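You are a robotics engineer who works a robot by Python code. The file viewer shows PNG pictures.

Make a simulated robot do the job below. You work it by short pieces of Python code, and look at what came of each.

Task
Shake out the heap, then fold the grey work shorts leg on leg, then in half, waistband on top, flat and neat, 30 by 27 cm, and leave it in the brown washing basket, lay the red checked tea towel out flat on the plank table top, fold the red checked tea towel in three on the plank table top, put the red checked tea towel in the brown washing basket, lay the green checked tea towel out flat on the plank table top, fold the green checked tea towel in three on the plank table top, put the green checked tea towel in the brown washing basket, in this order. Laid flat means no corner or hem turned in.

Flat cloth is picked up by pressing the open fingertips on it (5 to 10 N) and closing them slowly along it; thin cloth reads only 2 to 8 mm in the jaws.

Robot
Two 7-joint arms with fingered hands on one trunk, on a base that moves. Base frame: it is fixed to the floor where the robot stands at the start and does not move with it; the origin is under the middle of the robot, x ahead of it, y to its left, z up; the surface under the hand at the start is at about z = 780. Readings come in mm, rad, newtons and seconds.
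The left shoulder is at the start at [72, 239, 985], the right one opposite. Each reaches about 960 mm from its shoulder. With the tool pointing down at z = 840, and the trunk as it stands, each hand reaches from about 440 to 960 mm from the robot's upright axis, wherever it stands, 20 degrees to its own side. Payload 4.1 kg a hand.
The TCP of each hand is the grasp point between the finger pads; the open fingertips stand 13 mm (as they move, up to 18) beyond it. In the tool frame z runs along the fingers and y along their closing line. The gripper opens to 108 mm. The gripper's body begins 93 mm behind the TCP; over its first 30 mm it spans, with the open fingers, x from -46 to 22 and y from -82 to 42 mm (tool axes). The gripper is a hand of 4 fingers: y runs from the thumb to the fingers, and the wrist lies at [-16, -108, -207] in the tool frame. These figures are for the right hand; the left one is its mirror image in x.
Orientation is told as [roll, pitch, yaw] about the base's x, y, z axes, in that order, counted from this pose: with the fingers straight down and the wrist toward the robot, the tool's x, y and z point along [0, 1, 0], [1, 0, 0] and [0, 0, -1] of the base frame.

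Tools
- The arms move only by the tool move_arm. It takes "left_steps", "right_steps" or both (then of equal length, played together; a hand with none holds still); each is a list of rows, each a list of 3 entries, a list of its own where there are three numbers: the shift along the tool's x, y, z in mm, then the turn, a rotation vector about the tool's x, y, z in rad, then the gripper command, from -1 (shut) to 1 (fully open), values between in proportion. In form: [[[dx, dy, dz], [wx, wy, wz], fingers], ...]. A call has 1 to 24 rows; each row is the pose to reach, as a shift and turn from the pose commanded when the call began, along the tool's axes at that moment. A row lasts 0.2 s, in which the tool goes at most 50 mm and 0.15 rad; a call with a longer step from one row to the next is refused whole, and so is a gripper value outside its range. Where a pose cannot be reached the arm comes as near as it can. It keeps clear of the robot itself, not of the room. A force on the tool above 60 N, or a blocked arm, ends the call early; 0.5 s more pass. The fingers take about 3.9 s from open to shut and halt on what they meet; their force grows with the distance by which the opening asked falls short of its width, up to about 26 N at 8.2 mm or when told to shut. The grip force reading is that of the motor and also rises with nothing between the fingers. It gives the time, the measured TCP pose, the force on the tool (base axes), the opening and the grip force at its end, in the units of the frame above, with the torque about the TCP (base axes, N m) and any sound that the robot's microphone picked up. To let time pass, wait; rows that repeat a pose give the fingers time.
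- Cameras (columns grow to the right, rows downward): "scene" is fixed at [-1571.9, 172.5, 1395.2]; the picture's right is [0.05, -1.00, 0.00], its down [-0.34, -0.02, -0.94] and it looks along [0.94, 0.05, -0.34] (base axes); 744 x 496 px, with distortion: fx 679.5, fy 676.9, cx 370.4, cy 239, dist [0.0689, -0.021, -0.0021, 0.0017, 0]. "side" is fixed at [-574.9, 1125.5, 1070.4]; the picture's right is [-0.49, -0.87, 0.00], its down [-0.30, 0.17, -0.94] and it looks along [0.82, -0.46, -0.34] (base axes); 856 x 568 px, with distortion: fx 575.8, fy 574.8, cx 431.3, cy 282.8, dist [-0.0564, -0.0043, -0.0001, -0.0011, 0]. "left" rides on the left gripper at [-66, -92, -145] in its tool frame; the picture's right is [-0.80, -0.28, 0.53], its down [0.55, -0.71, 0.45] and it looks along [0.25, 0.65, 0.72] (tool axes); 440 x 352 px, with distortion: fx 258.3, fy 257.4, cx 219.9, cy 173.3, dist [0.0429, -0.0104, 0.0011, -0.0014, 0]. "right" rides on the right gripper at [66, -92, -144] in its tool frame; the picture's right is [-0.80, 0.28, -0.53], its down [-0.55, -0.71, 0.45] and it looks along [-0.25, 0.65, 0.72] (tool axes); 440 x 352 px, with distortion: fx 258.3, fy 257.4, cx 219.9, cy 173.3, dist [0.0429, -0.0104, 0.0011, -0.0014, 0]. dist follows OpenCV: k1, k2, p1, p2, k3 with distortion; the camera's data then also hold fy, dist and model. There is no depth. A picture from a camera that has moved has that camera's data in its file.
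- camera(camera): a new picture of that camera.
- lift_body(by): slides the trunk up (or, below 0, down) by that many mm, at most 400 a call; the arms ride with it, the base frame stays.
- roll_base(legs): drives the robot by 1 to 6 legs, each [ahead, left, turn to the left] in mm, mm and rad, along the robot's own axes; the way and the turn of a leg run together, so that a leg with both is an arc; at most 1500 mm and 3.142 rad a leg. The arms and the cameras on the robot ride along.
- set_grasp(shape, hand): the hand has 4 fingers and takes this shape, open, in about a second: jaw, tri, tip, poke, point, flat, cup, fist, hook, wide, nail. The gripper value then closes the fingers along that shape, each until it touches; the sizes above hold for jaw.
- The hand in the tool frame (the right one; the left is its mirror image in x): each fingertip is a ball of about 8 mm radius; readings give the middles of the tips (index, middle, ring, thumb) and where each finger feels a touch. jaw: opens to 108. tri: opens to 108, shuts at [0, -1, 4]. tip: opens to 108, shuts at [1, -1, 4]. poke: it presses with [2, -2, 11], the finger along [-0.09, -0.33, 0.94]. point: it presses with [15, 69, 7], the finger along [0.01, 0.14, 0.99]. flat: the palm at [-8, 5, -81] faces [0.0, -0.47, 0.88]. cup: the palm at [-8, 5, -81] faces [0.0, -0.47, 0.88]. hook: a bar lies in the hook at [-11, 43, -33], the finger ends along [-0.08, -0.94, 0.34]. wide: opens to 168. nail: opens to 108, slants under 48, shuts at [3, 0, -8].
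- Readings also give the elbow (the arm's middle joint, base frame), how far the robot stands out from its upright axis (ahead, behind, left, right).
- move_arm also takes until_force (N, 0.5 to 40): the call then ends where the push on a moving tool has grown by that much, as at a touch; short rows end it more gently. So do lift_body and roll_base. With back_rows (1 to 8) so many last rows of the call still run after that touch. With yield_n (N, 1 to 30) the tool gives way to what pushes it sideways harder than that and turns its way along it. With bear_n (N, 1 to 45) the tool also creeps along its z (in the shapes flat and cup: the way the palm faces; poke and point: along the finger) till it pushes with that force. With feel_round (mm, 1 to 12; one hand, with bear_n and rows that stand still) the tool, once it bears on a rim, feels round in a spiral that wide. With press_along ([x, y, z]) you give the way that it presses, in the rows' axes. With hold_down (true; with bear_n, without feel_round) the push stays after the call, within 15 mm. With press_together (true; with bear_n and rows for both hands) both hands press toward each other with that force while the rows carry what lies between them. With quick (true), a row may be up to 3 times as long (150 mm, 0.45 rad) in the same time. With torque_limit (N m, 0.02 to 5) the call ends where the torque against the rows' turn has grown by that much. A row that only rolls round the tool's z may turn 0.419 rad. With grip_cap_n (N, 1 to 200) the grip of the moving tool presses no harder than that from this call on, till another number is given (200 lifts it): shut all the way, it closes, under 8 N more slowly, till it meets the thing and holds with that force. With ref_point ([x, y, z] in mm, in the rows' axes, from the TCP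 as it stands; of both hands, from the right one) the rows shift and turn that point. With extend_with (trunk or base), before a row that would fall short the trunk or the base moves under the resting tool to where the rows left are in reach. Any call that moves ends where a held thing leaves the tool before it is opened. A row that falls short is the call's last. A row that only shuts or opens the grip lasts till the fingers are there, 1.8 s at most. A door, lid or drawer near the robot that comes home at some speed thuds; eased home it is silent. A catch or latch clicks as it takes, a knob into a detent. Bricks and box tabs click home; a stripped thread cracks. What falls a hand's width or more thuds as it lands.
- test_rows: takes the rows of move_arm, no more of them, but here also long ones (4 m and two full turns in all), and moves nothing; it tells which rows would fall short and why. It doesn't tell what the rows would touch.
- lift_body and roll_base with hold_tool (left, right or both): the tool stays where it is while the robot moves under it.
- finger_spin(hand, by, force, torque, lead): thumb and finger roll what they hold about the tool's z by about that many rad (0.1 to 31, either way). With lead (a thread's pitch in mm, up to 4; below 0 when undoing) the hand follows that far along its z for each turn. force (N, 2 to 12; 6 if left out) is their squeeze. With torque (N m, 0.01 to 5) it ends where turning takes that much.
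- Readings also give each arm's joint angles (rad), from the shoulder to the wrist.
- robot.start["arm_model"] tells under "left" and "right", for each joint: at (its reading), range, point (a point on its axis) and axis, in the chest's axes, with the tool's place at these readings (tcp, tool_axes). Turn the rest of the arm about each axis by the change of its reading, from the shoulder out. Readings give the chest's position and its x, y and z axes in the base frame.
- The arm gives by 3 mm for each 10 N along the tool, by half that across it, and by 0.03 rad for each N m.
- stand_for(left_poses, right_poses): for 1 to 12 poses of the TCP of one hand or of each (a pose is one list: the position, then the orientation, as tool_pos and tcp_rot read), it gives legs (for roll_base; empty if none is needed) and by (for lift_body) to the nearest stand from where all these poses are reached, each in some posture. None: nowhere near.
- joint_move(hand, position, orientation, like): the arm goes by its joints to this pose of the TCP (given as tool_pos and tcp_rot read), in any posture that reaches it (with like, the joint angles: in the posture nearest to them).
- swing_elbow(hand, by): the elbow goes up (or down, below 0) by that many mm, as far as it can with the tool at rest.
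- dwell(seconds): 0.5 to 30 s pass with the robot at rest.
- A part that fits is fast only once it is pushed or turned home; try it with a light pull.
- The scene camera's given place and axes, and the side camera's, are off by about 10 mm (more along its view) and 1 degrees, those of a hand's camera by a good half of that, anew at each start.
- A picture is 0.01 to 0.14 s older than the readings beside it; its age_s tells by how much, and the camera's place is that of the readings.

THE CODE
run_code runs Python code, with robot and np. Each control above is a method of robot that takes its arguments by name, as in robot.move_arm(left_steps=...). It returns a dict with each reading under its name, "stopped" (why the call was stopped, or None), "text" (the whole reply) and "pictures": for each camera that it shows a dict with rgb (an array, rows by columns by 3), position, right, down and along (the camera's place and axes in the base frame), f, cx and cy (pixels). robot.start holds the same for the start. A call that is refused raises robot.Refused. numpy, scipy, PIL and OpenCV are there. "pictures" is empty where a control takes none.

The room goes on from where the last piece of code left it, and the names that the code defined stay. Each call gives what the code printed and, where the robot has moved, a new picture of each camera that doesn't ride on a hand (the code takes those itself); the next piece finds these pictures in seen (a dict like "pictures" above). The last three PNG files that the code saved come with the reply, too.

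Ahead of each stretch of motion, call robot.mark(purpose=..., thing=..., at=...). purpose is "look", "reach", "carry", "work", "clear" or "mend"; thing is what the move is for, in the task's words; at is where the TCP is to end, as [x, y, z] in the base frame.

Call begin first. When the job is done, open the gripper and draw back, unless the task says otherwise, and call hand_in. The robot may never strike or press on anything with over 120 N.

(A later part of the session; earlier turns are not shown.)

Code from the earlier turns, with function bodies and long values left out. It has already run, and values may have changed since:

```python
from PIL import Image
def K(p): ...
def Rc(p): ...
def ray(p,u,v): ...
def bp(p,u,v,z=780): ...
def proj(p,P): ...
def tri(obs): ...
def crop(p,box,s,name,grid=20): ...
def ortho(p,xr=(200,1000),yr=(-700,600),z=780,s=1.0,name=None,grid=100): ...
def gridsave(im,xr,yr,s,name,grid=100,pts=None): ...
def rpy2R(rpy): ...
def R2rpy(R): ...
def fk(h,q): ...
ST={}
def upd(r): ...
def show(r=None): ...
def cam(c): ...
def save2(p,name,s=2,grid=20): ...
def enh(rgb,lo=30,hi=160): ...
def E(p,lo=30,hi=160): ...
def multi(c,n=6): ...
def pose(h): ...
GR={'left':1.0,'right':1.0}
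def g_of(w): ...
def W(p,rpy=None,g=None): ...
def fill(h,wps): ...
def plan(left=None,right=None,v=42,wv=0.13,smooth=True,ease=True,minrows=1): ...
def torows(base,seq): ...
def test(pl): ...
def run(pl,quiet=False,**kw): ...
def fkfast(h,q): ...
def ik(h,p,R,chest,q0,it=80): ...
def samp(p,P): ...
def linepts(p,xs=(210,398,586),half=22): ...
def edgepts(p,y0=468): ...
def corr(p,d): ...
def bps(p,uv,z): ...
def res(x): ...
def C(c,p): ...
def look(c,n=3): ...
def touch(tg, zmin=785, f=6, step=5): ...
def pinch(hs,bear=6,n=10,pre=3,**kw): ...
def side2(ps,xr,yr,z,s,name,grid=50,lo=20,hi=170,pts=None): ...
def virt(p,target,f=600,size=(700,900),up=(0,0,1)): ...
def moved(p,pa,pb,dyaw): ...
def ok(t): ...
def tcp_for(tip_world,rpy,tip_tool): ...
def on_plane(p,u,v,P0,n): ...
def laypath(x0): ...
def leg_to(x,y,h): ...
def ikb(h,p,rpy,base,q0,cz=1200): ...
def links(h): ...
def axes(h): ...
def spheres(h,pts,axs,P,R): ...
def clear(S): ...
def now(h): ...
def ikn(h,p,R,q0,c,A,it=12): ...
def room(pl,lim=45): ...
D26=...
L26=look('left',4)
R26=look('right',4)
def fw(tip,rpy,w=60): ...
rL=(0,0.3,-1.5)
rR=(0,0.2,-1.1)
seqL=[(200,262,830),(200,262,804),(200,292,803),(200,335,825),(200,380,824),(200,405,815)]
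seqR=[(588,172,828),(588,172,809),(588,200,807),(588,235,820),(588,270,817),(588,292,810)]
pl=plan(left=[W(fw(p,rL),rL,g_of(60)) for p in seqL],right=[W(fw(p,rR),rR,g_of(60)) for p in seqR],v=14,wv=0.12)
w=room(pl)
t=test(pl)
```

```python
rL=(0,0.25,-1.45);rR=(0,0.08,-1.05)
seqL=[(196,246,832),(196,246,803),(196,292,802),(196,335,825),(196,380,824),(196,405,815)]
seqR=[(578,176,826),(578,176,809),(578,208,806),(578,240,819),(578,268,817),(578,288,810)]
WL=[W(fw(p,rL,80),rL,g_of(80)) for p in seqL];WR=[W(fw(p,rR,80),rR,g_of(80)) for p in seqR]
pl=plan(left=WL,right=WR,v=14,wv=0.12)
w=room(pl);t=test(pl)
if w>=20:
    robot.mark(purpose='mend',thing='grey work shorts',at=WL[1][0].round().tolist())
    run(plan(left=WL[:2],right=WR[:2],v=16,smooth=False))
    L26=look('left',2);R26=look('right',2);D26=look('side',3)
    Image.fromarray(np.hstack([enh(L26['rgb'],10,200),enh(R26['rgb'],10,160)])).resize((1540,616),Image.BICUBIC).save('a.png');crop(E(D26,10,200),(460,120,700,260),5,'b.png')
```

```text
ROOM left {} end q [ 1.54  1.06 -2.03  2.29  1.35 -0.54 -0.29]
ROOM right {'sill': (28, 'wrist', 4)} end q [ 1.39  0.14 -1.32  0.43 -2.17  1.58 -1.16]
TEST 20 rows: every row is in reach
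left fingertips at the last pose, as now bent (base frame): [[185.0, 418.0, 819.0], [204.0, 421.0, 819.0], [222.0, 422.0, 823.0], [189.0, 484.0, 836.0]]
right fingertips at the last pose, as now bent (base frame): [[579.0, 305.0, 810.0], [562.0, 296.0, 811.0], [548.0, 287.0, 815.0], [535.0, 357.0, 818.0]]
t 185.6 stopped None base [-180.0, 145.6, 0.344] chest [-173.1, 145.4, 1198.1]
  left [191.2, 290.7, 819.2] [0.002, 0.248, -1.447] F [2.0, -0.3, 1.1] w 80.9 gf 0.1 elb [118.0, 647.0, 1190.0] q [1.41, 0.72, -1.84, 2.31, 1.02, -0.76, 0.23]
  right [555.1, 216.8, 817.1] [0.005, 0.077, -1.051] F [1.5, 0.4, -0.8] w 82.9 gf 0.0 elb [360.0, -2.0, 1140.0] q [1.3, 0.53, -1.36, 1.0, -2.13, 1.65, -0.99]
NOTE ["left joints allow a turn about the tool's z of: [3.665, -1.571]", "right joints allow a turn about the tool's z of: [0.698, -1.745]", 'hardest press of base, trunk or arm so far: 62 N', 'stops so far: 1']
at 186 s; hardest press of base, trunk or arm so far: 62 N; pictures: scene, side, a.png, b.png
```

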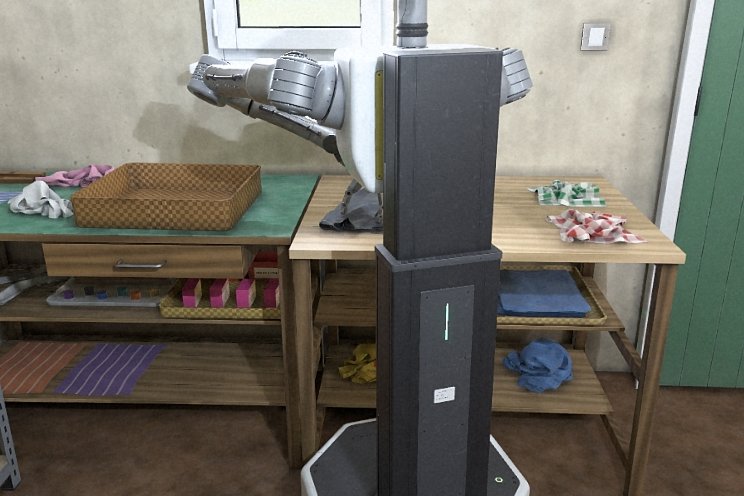

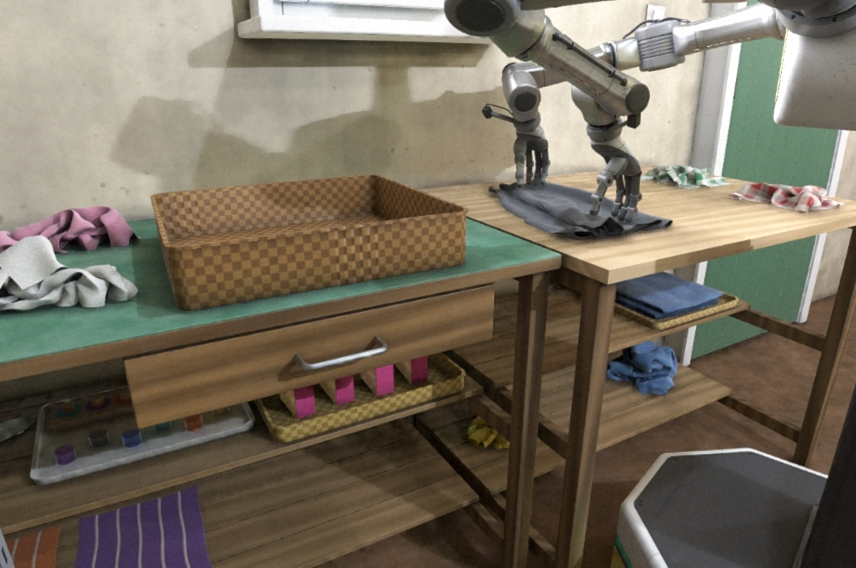

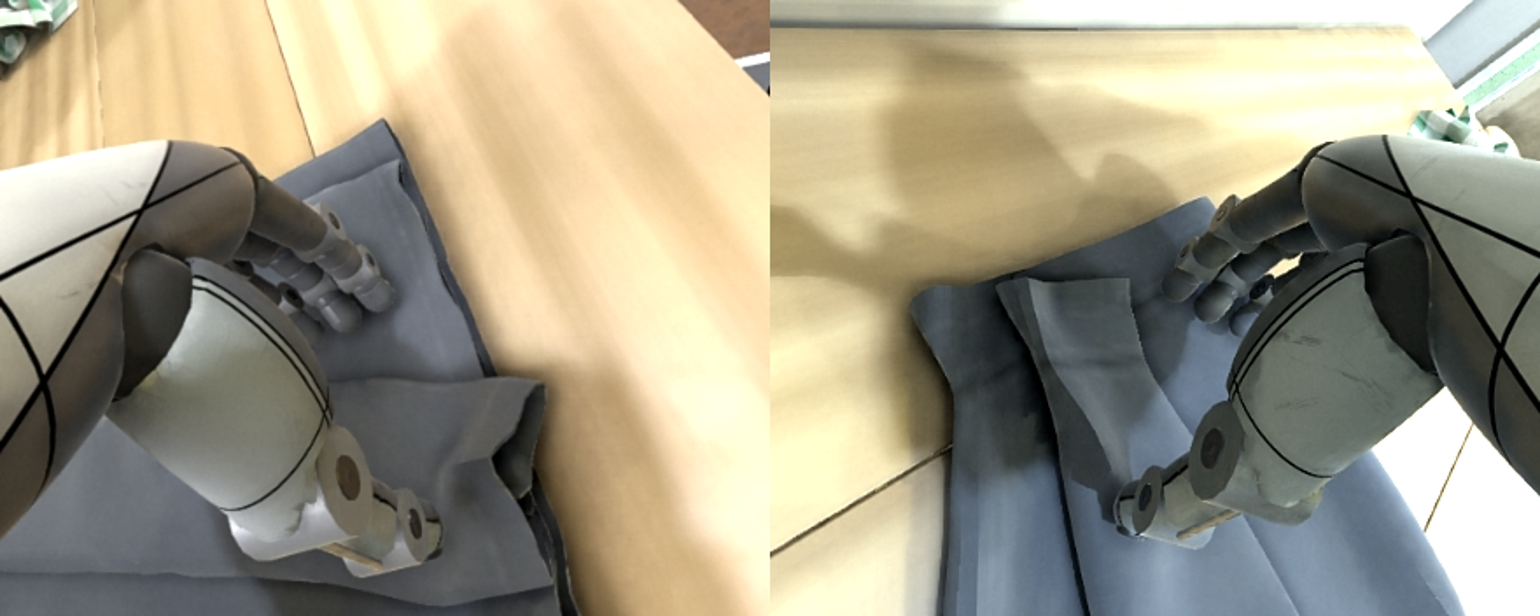

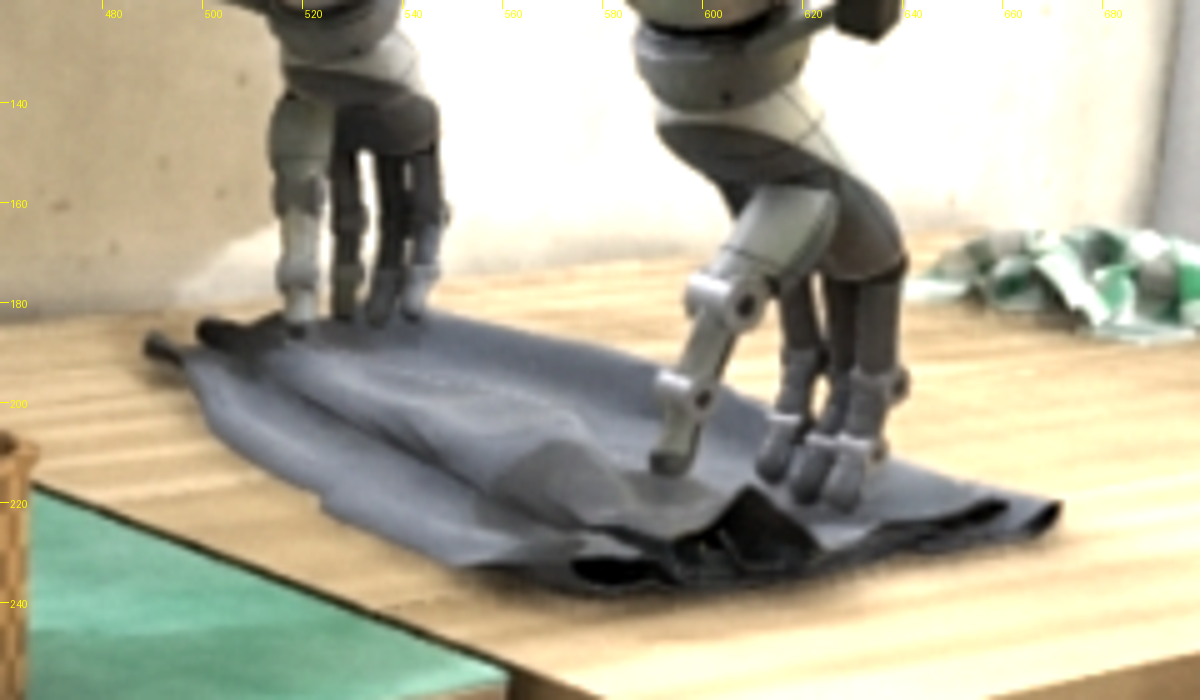

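```python
seqL=[(196,262,798),(196,305,799),(196,345,822),(196,385,822),(196,412,814)]
seqR=[(578,186,803),(578,222,802),(578,248,816),(578,272,815),(578,295,809)]
WL=[W(fw(p,rL,80),rL,g_of(80)) for p in seqL];WR=[W(fw(p,rR,80),rR,g_of(80)) for p in seqR]
pl=plan(left=WL,right=WR,v=12,wv=0.12)
w=room(pl);t=test(pl)
if ok(t) and w>=20:
    robot.mark(purpose='mend',thing='grey work shorts',at=WL[-1][0].round().tolist())
    run(pl)
    L26=look('left',2);R26=look('right',2);D26=look('side',3)
    Image.fromarray(np.hstack([enh(L26['rgb'],10,200),enh(R26['rgb'],10,160)])).resize((1540,616),Image.BICUBIC).save('a.png');crop(E(D26,10,200),(460,120,700,260),5,'b.png')
```

```text
ROOM left {} end q [ 1.52  1.08 -1.99  2.29  1.39 -0.57 -0.34]
ROOM right {'sill': (33, 'wrist', 10)} end q [ 1.4   0.11 -1.32  0.37 -2.17  1.57 -1.18]
TEST 16 rows: every row is in reach
left fingertips at the last pose, as now bent (base frame): [[187.0, 412.0, 813.0], [206.0, 414.0, 814.0], [224.0, 415.0, 818.0], [190.0, 504.0, 838.0]]
right fingertips at the last pose, as now bent (base frame): [[585.0, 301.0, 808.0], [569.0, 290.0, 809.0], [553.0, 281.0, 813.0], [526.0, 376.0, 818.0]]
t 189.9 stopped None base [-180.0, 145.6, 0.344] chest [-173.7, 146.9, 1199.7]
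  left [190.4, 458.0, 829.9] [0.002, 0.246, -1.447] F [1.7, -2.7, 1.2] w 81.0 gf 0.1 elb [20.0, 725.0, 1264.0] q [1.51, 1.09, -1.98, 2.3, 1.36, -0.58, -0.32]
  right [554.3, 337.1, 816.8] [-0.004, 0.08, -1.052] F [0.1, -0.1, 1.1] w 83.1 gf 0.1 elb [307.0, 148.0, 1137.0] q [1.4, 0.13, -1.33, 0.4, -2.15, 1.58, -1.16]
NOTE ["left joints allow a turn about the tool's z of: [3.84, -1.92]", "right joints allow a turn about the tool's z of: [0.0, -1.92]", 'hardest press of base, trunk or arm so far: 62 N', 'stops so far: 1']
at 190 s; hardest press of base, trunk or arm so far: 62 N; pictures: scene, side, a.png, b.png
```

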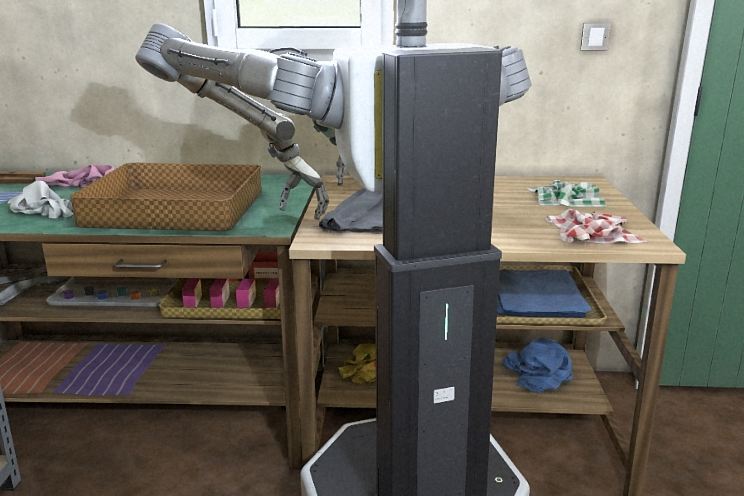

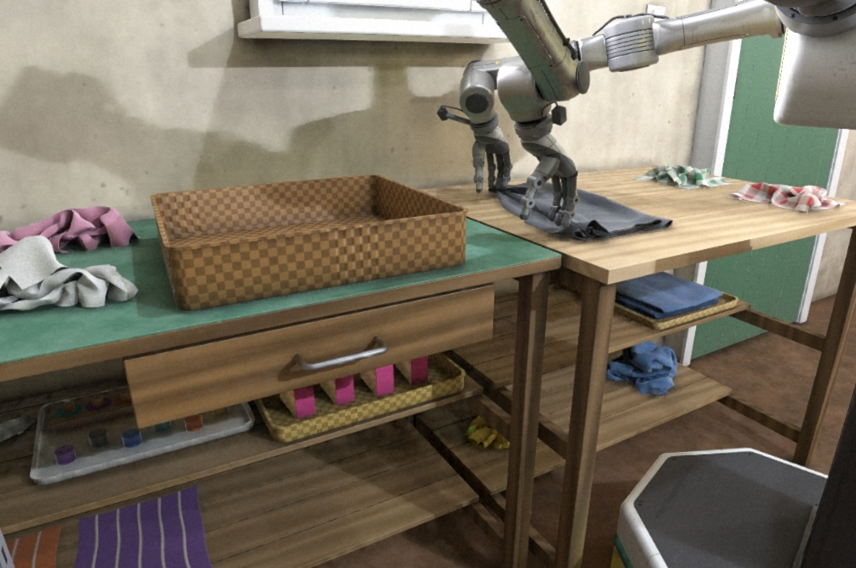

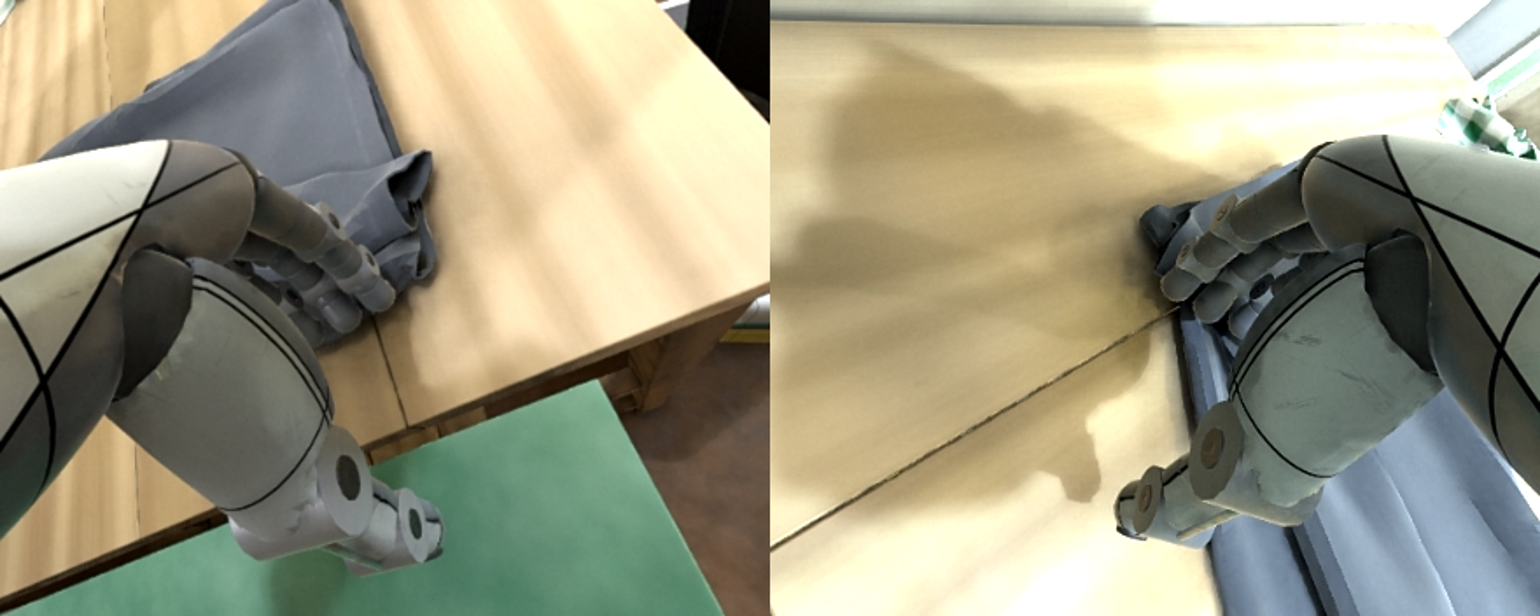

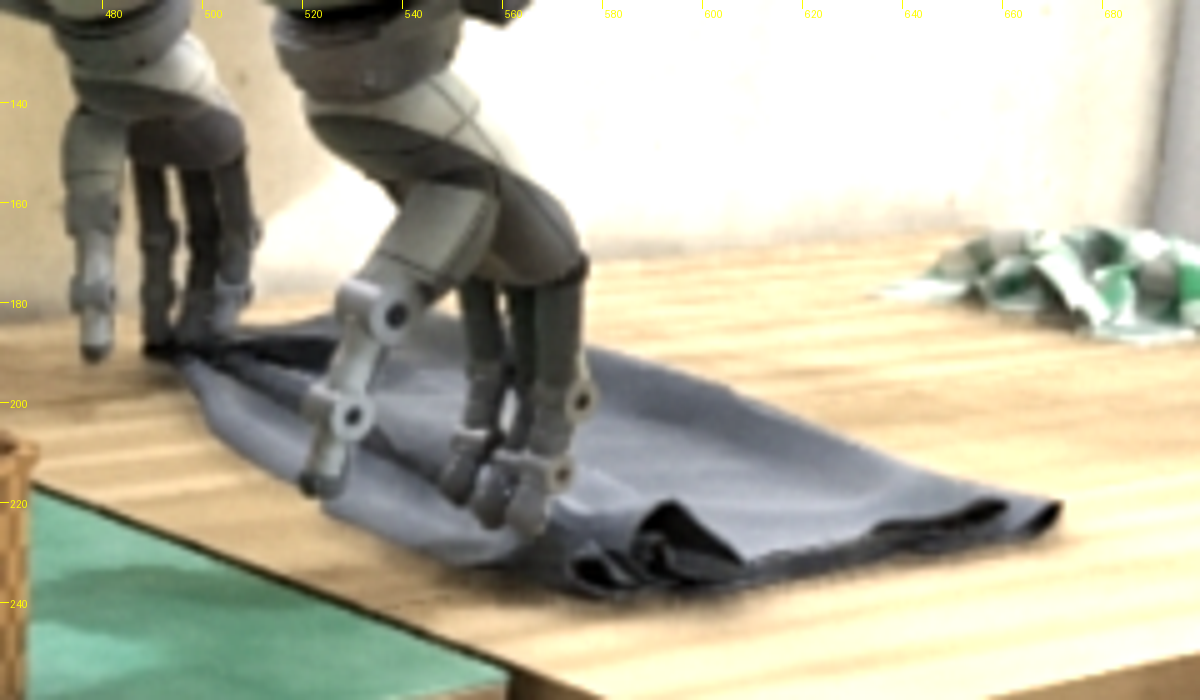

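```python
robot.mark(purpose='mend',thing='grey work shorts',at=[170,420,920])
pl=plan(left=[W((188,458,870),(0,0.25,-1.4)),W((165,430,930),(0,0.25,-0.85),g_of(60))],right=[W((535,325,850),(0,0.0,-0.95)),W((470,190,890),(0,-0.05,-0.4),g_of(60))],v=25,wv=0.12)
w=room(pl);t=test(pl)
if ok(t) and w>=20:
    run(pl)
    L27=look('left',4);R27=look('right',4);D27=look('side',4)
    save2(E(L27,20,170),'a.png');save2(E(R27,10,150),'b.png');crop(E(D27,10,180),(470,150,690,250),6,'c.png')
```

```text
ROOM left {} end q [ 1.56  1.25 -1.85  2.51  1.05 -0.77  0.59]
ROOM right {'sill': (31, 'fore', 1)} end q [ 1.43  0.81 -1.51  1.74 -2.23  1.6  -1.11]
TEST 9 rows: every row is in reach
left fingertips at the last pose, as now bent (base frame): [[187.0, 390.0, 913.0], [203.0, 401.0, 914.0], [217.0, 413.0, 918.0], [139.0, 467.0, 939.0]]
right fingertips at the last pose, as now bent (base frame): [[518.0, 178.0, 886.0], [510.0, 161.0, 887.0], [503.0, 144.0, 891.0], [424.0, 203.0, 884.0]]
t 192.9 stopped None base [-180.0, 145.6, 0.344] chest [-173.9, 145.7, 1202.3]
  left [165.2, 428.5, 929.7] [-0.004, 0.255, -0.854] F [1.2, -2.5, -1.4] w 60.3 gf 0.0 elb [9.0, 688.0, 1395.0] q [1.98, 1.09, -2.44, 2.52, 0.72, -0.42, 0.95]
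  right [469.7, 188.4, 889.4] [0.007, -0.049, -0.401] F [0.4, -0.4, -0.3] w 60.5 gf 0.0 elb [367.0, -94.0, 1213.0] q [1.4, 0.82, -1.47, 1.76, -2.26, 1.61, -1.11]
NOTE ["left joints allow a turn about the tool's z of: [0.175, 0.0]", "right joints allow a turn about the tool's z of: [4.712, -1.396]", 'hardest press of base, trunk or arm so far: 62 N', 'stops so far: 1']
at 193 s; hardest press of base, trunk or arm so far: 62 N; pictures: scene, side, a.png, b.png, c.png
```

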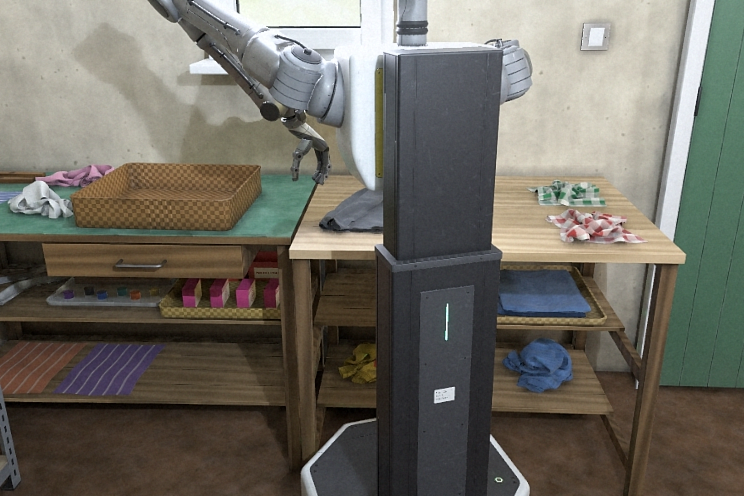

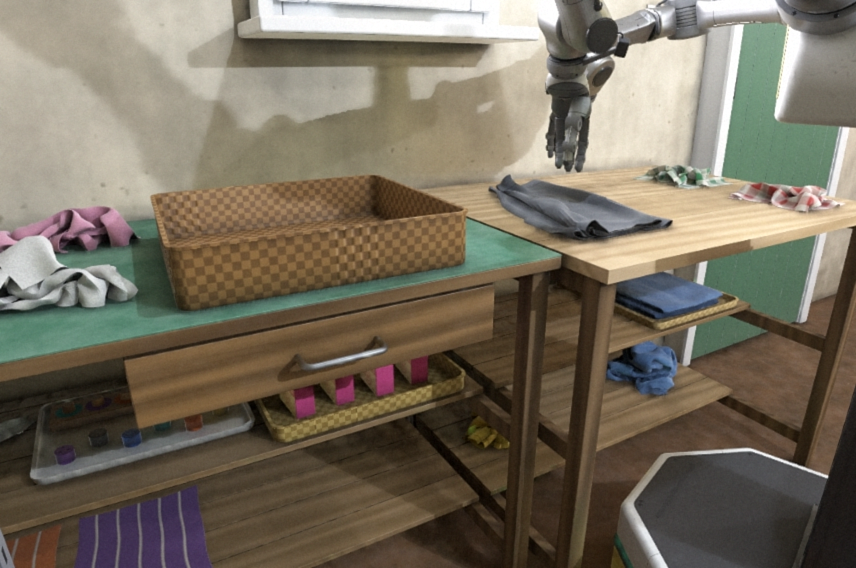

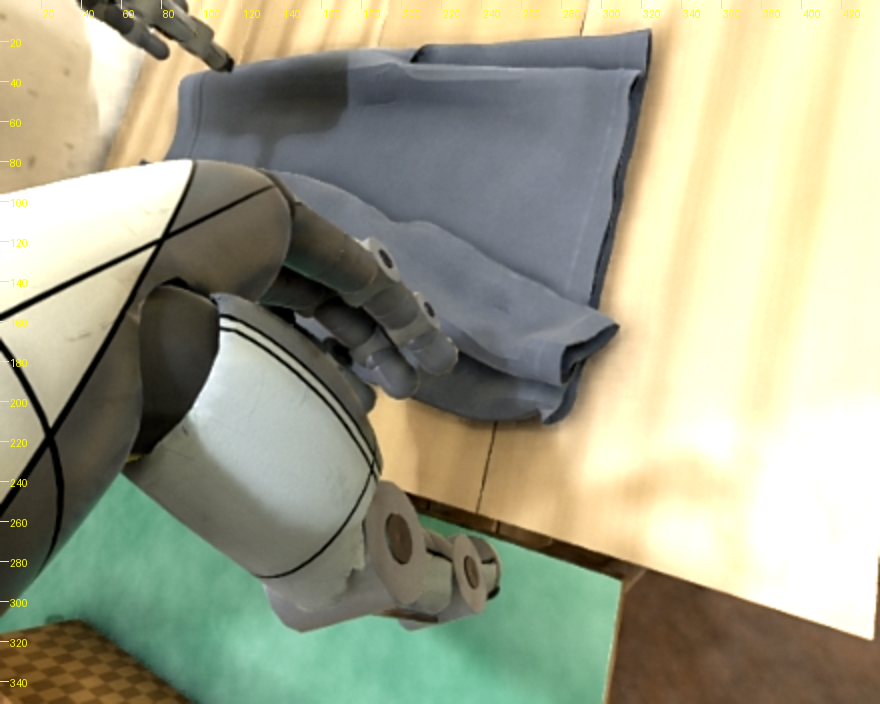

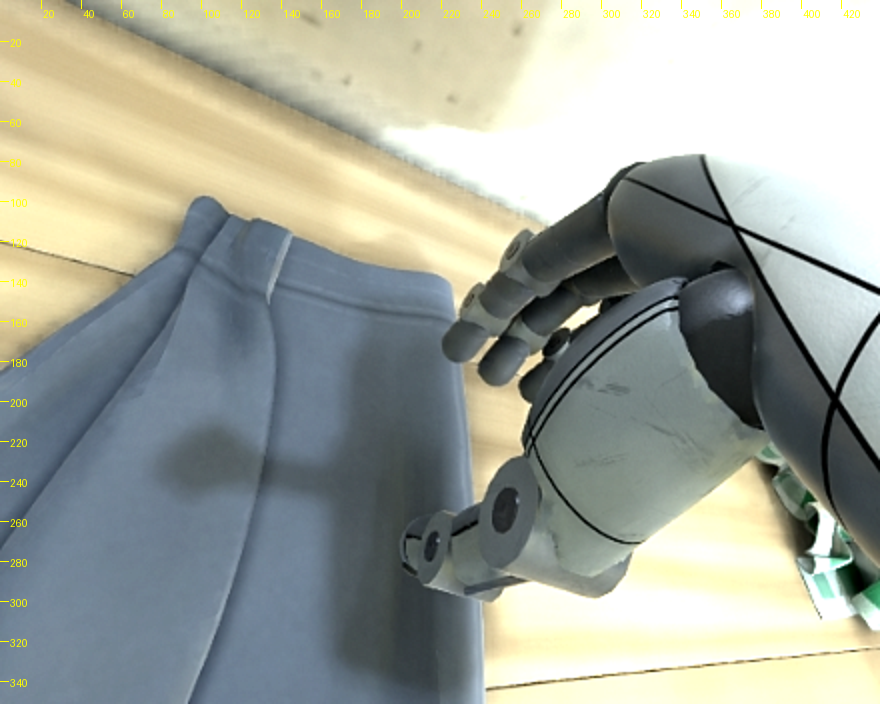

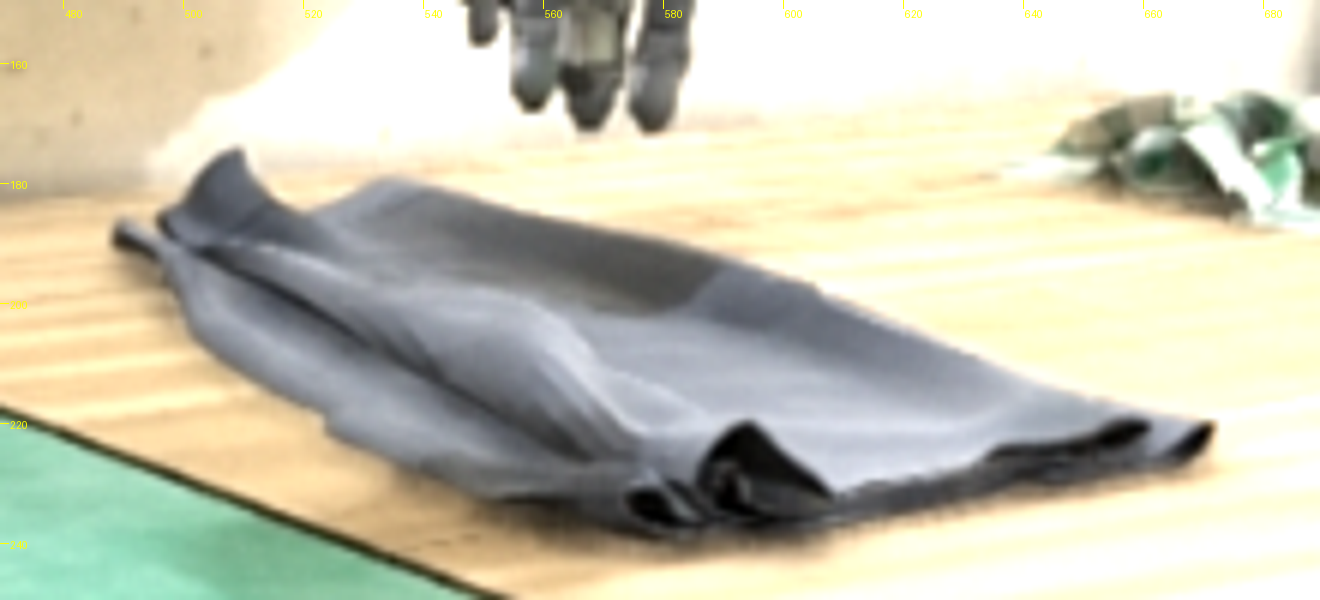

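```python
print('waist corner',tri([(R27,145,115),(D27,509,174)]),tri([(R27,145,115),(L27,70,79)]))
print('waist seam pt',bp(R27,133,150,812))
print('tent top',tri([(L27,281,173),(D27,594,220)]),'corner',tri([(L27,309,161),(D27,608,232)]))
print('bottom waist corner',tri([(R27,100,98),(D27,489,188)]))
side2([L27,R27],(110,680),(60,450),800,1.9,'a.png',grid=50,lo=20,hi=160)
crop(E(L27,40,150),(220,130,330,220),9,'b.png',10);crop(E(R27,40,150),(70,80,180,190),8,'c.png',10)
```

```text
waist corner (array([591.82620783, 239.16280673, 833.83224983]), [3.8272868467089496, 3.8272868467090673]) (array([584.8781741 , 239.0864394 , 837.70628046]), [1.2784834641029446, 1.2784834641028944])
waist seam pt [558.60414824 239.31138395 812.        ]
tent top (array([164.12086507, 366.88457318, 822.8782555 ]), [2.248573671286815, 2.248573671286791]) corner (array([143.81269299, 346.41997364, 802.67569915]), [4.346724820593105, 4.346724820593018])
bottom waist corner (array([627.93197079, 276.86765905, 796.80772722]), [1.1059715027326449, 1.105971502732757])
at 193 s; hardest press of base, trunk or arm so far: 62 N; pictures: a.png, b.png, c.png
```

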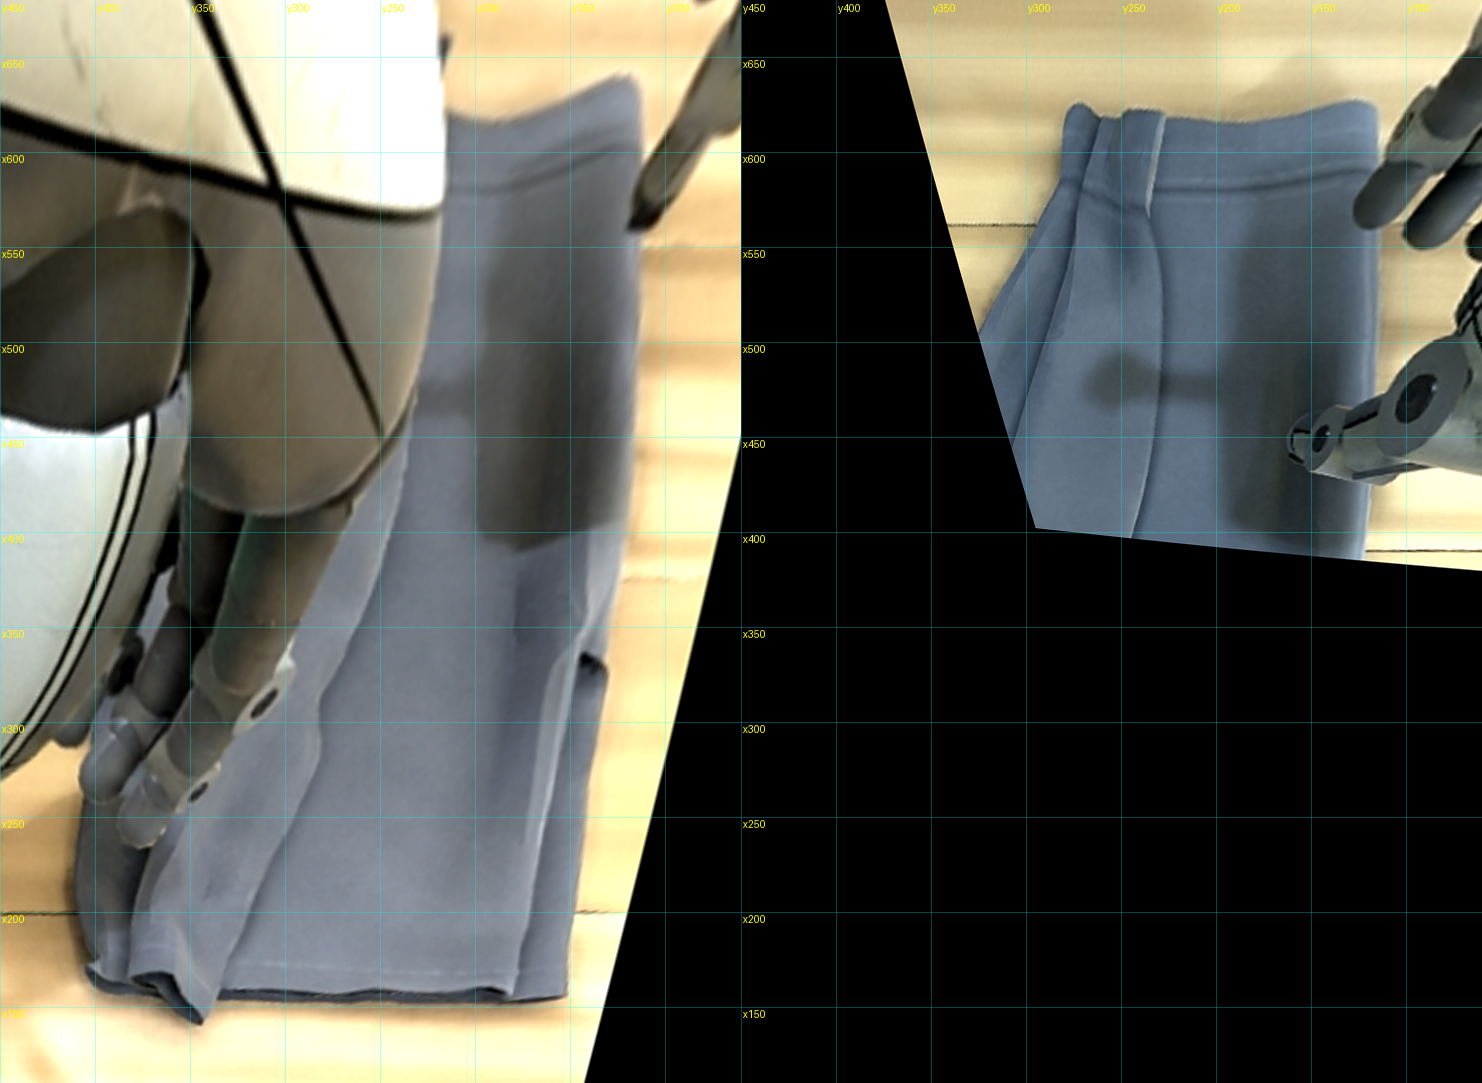

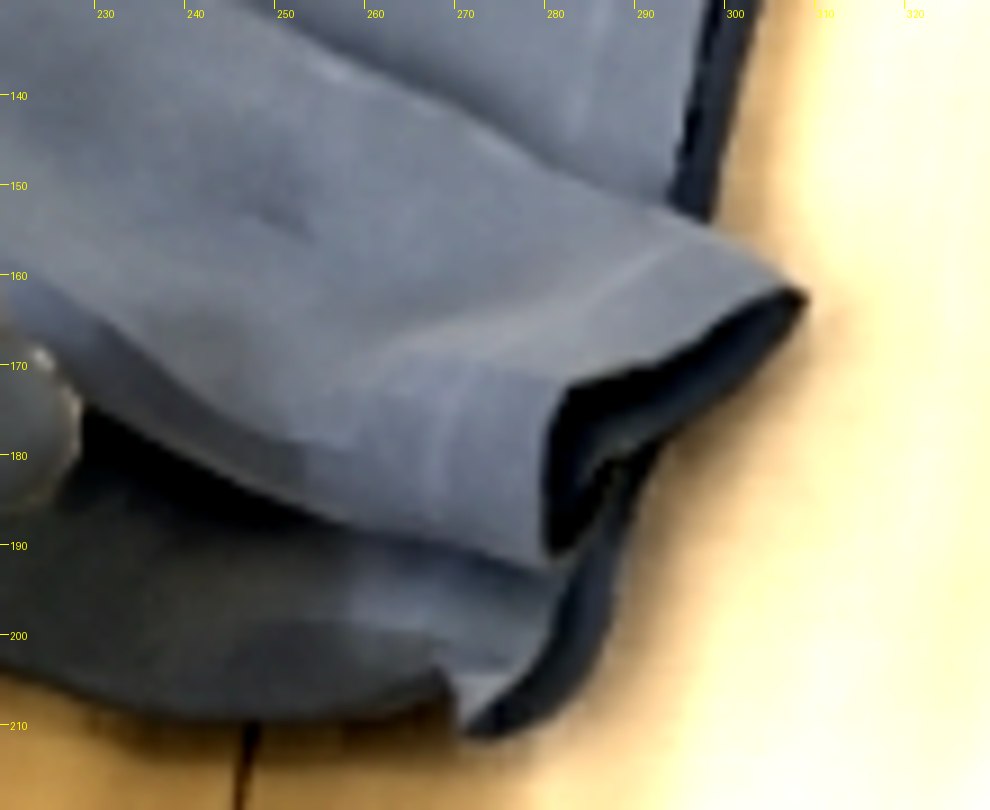

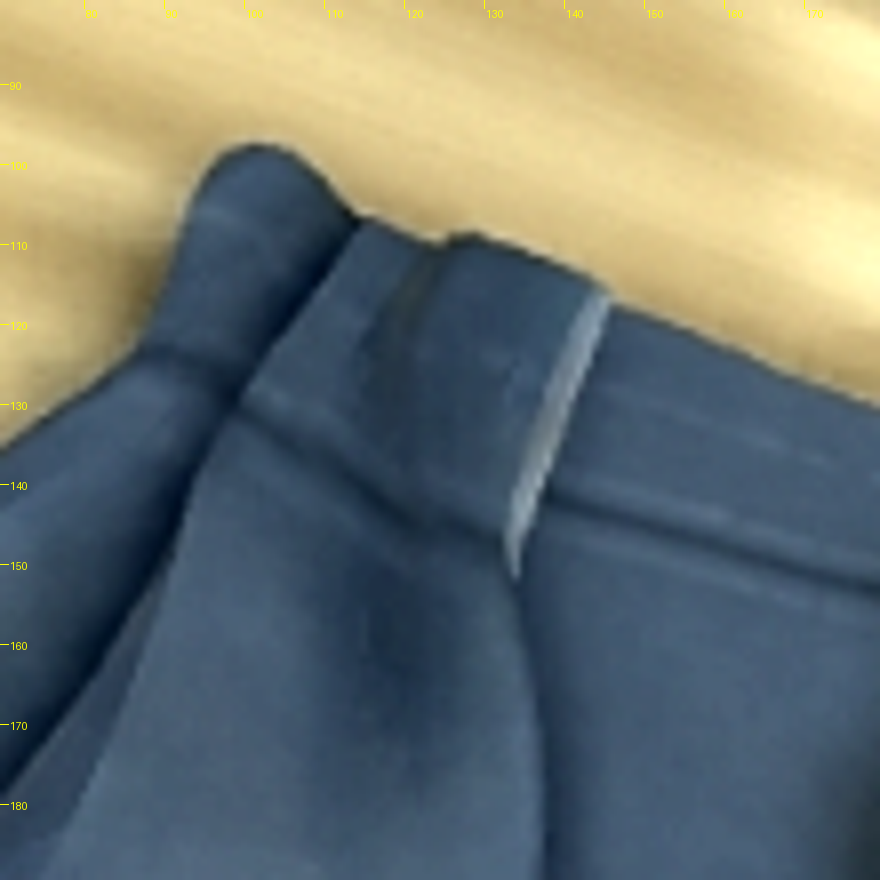

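```python
robot.mark(purpose='mend',thing='grey work shorts',at=[582,247,816])
rR=(0,-0.03,-1.1)
pl=plan(right=[W((555,235,868),(0,-0.1,-0.85),g_of(56)),W((581,244,848),(0,-0.06,-1.05)),W((583,246,816),rR)],v=22,wv=0.1)
w=room(pl);t=test(pl)
if ok(t) and w>=12:
    run(pl)
    R28=look('right',2);D28=look('side',3);crop(E(R28,10,150),(120,120,340,340),4,'a.png');crop(E(D28,10,180),(460,130,580,220),8,'b.png')
```

```text
ROOM right {'sill': (14, 'fore', 6)} end q [ 1.35  0.3  -1.37  0.61 -2.22  1.64 -1.09]
TEST 10 rows: every row is in reach
right fingertips at the last pose, as now bent (base frame): [[607.0, 216.0, 813.0], [591.0, 208.0, 813.0], [576.0, 201.0, 817.0], [562.0, 279.0, 811.0]]
t 195.3 stopped None base [-180.0, 145.6, 0.344] chest [-173.7, 146.3, 1202.4]
  left [165.0, 429.0, 930.0] [-0.004, 0.255, -0.854] F [1.4, -2.7, -1.1] w 60.3 gf 0.0 elb [9.0, 688.0, 1396.0] q [1.98, 1.1, -2.44, 2.52, 0.72, -0.42, 0.95]
  right [583.0, 246.6, 815.6] [0.0, -0.033, -1.1] F [-0.1, -1.2, 0.5] w 56.3 gf 0.1 elb [339.0, 79.0, 1137.0] q [1.35, 0.32, -1.39, 0.64, -2.2, 1.65, -1.08]
NOTE ["right joints allow a turn about the tool's z of: [0.175, -1.92]", 'hardest press of base, trunk or arm so far: 62 N', 'stops so far: 1']
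at 195 s; hardest press of base, trunk or arm so far: 62 N; pictures: scene, side, a.png, b.png
```

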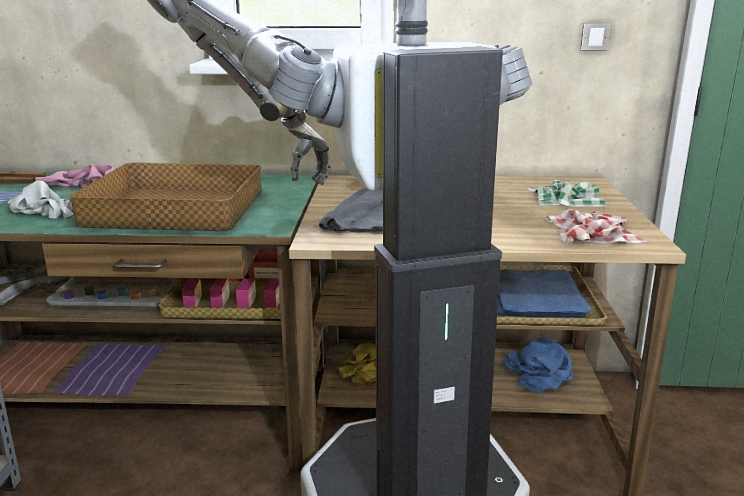

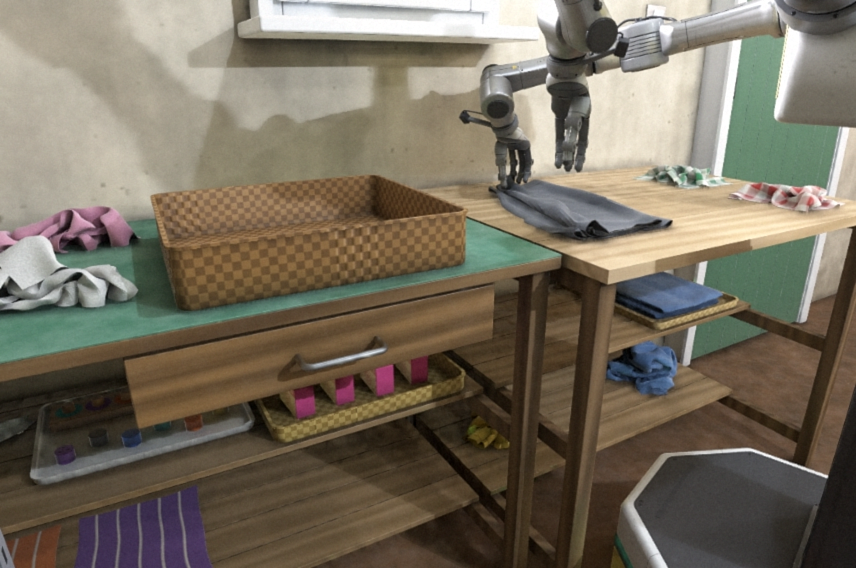

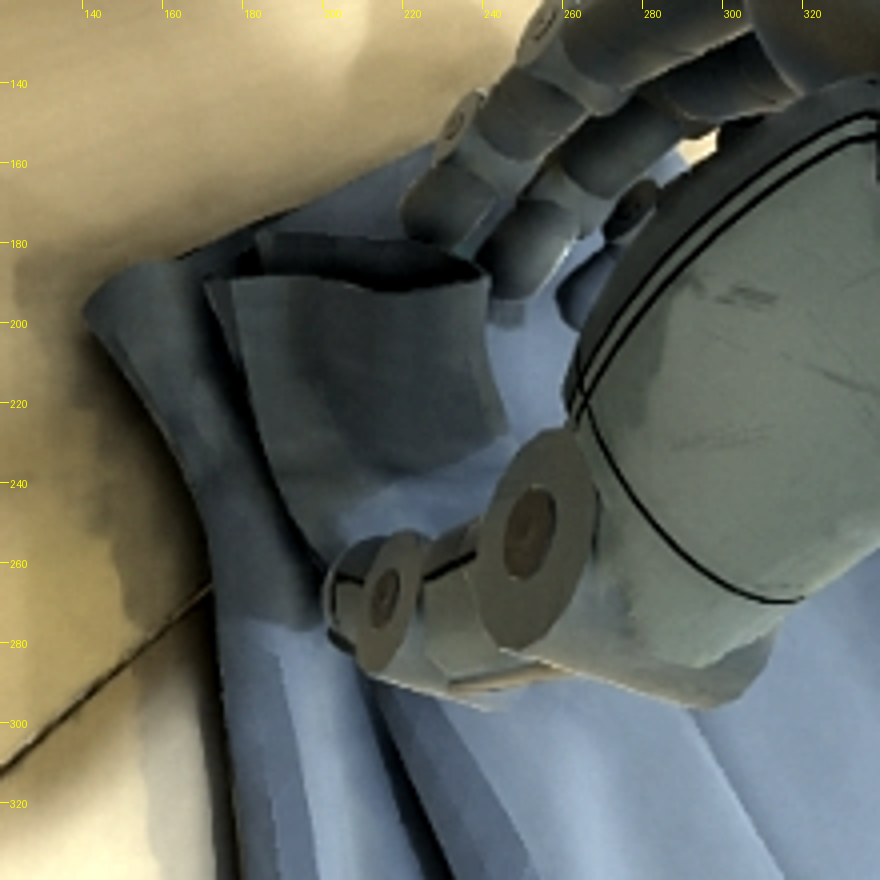

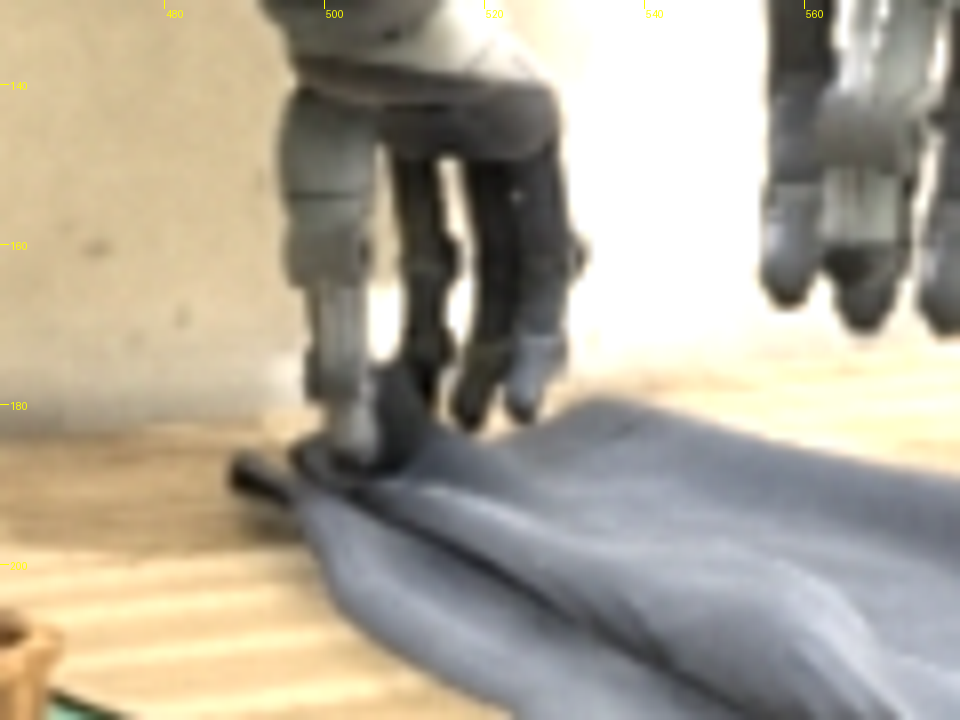

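```python
def close_to(h,d=(0,0,0),n=7):
    p,R=pose(h);gs=np.linspace(GR[h],-1,n+1)[1:]
    seq=[(p+np.array(d,float)*min(1,(i+1)/(n-2)),R,g) for i,g in enumerate(gs)];seq.append(seq[-1]);return seq
run({'right':close_to('right',(3,9,0))});print(ST['right_fingertips'])
if ST['right_grip_width']>2:
    pl=plan(right=[W((590,258,840),(0,-0.2,-0.9)),W((592,262,868),(0,-0.4,-0.7))],v=12,wv=0.08)
    w=room(pl);t=test(pl)
    if ok(t) and w>=12: run(pl)
R28=look('right',2);D28=look('side',3);L28=look('left',3);save2(E(L28,20,170),'a.png');crop(E(D28,10,180),(460,130,690,250),6,'b.png');save2(E(R28,10,150),'c.png')
```

```text
t 198.2 stopped None base [-180.0, 145.6, 0.344] chest [-173.6, 146.5, 1202.3]
  left [165.1, 429.1, 929.9] [-0.004, 0.255, -0.854] F [1.4, -2.8, -1.1] w 60.3 gf 0.1 elb [9.0, 688.0, 1396.0] q [1.98, 1.1, -2.44, 2.52, 0.72, -0.42, 0.95]
  right [586.4, 256.3, 815.3] [0.002, -0.033, -1.098] F [1.4, -0.6, 1.0] w 5.7 gf 26.0 elb [333.0, 95.0, 1136.0] q [1.36, 0.27, -1.38, 0.56, -2.21, 1.63, -1.1]
NOTE ["right joints allow a turn about the tool's z of: [0.175, -1.92]", 'hardest press of base, trunk or arm so far: 62 N', 'stops so far: 1']
[[11.9, 8.5, 3.9], [-10.4, 8.9, 1.7], [-26.8, 5.9, 0.3], [1.6, -3.2, -0.1]]
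ROOM right {'sill': (38, 'fore', 2)} end q [ 1.46  0.33 -1.61  0.94 -2.4   1.68 -1.11]
TEST 8 rows: every row is in reach
right fingertips at the last pose, as now bent (base frame): [[606.0, 263.0, 868.0], [592.0, 248.0, 869.0], [578.0, 238.0, 870.0], [590.0, 265.0, 867.0]]
t 200.8 stopped None base [-180.0, 145.6, 0.344] chest [-173.8, 146.5, 1200.7]
  left [165.1, 429.2, 929.9] [-0.004, 0.255, -0.854] F [1.1, -3.2, -1.2] w 60.3 gf 0.0 elb [8.0, 687.0, 1395.9] q [1.99, 1.1, -2.44, 2.52, 0.73, -0.41, 0.95]
  right [591.2, 261.6, 867.9] [-0.002, -0.396, -0.702] F [-0.1, -1.3, -1.2] w 0.0 gf 26.1 elb [345.0, 81.0, 1173.0] q [1.46, 0.35, -1.59, 0.97, -2.42, 1.7, -1.11]
NOTE ["right joints allow a turn about the tool's z of: [0.698, -1.745]", 'hardest press of base, trunk or arm so far: 62 N', 'stops so far: 1']
at 202 s; hardest press of base, trunk or arm so far: 62 N; pictures: scene, side, a.png, b.png, c.png
```

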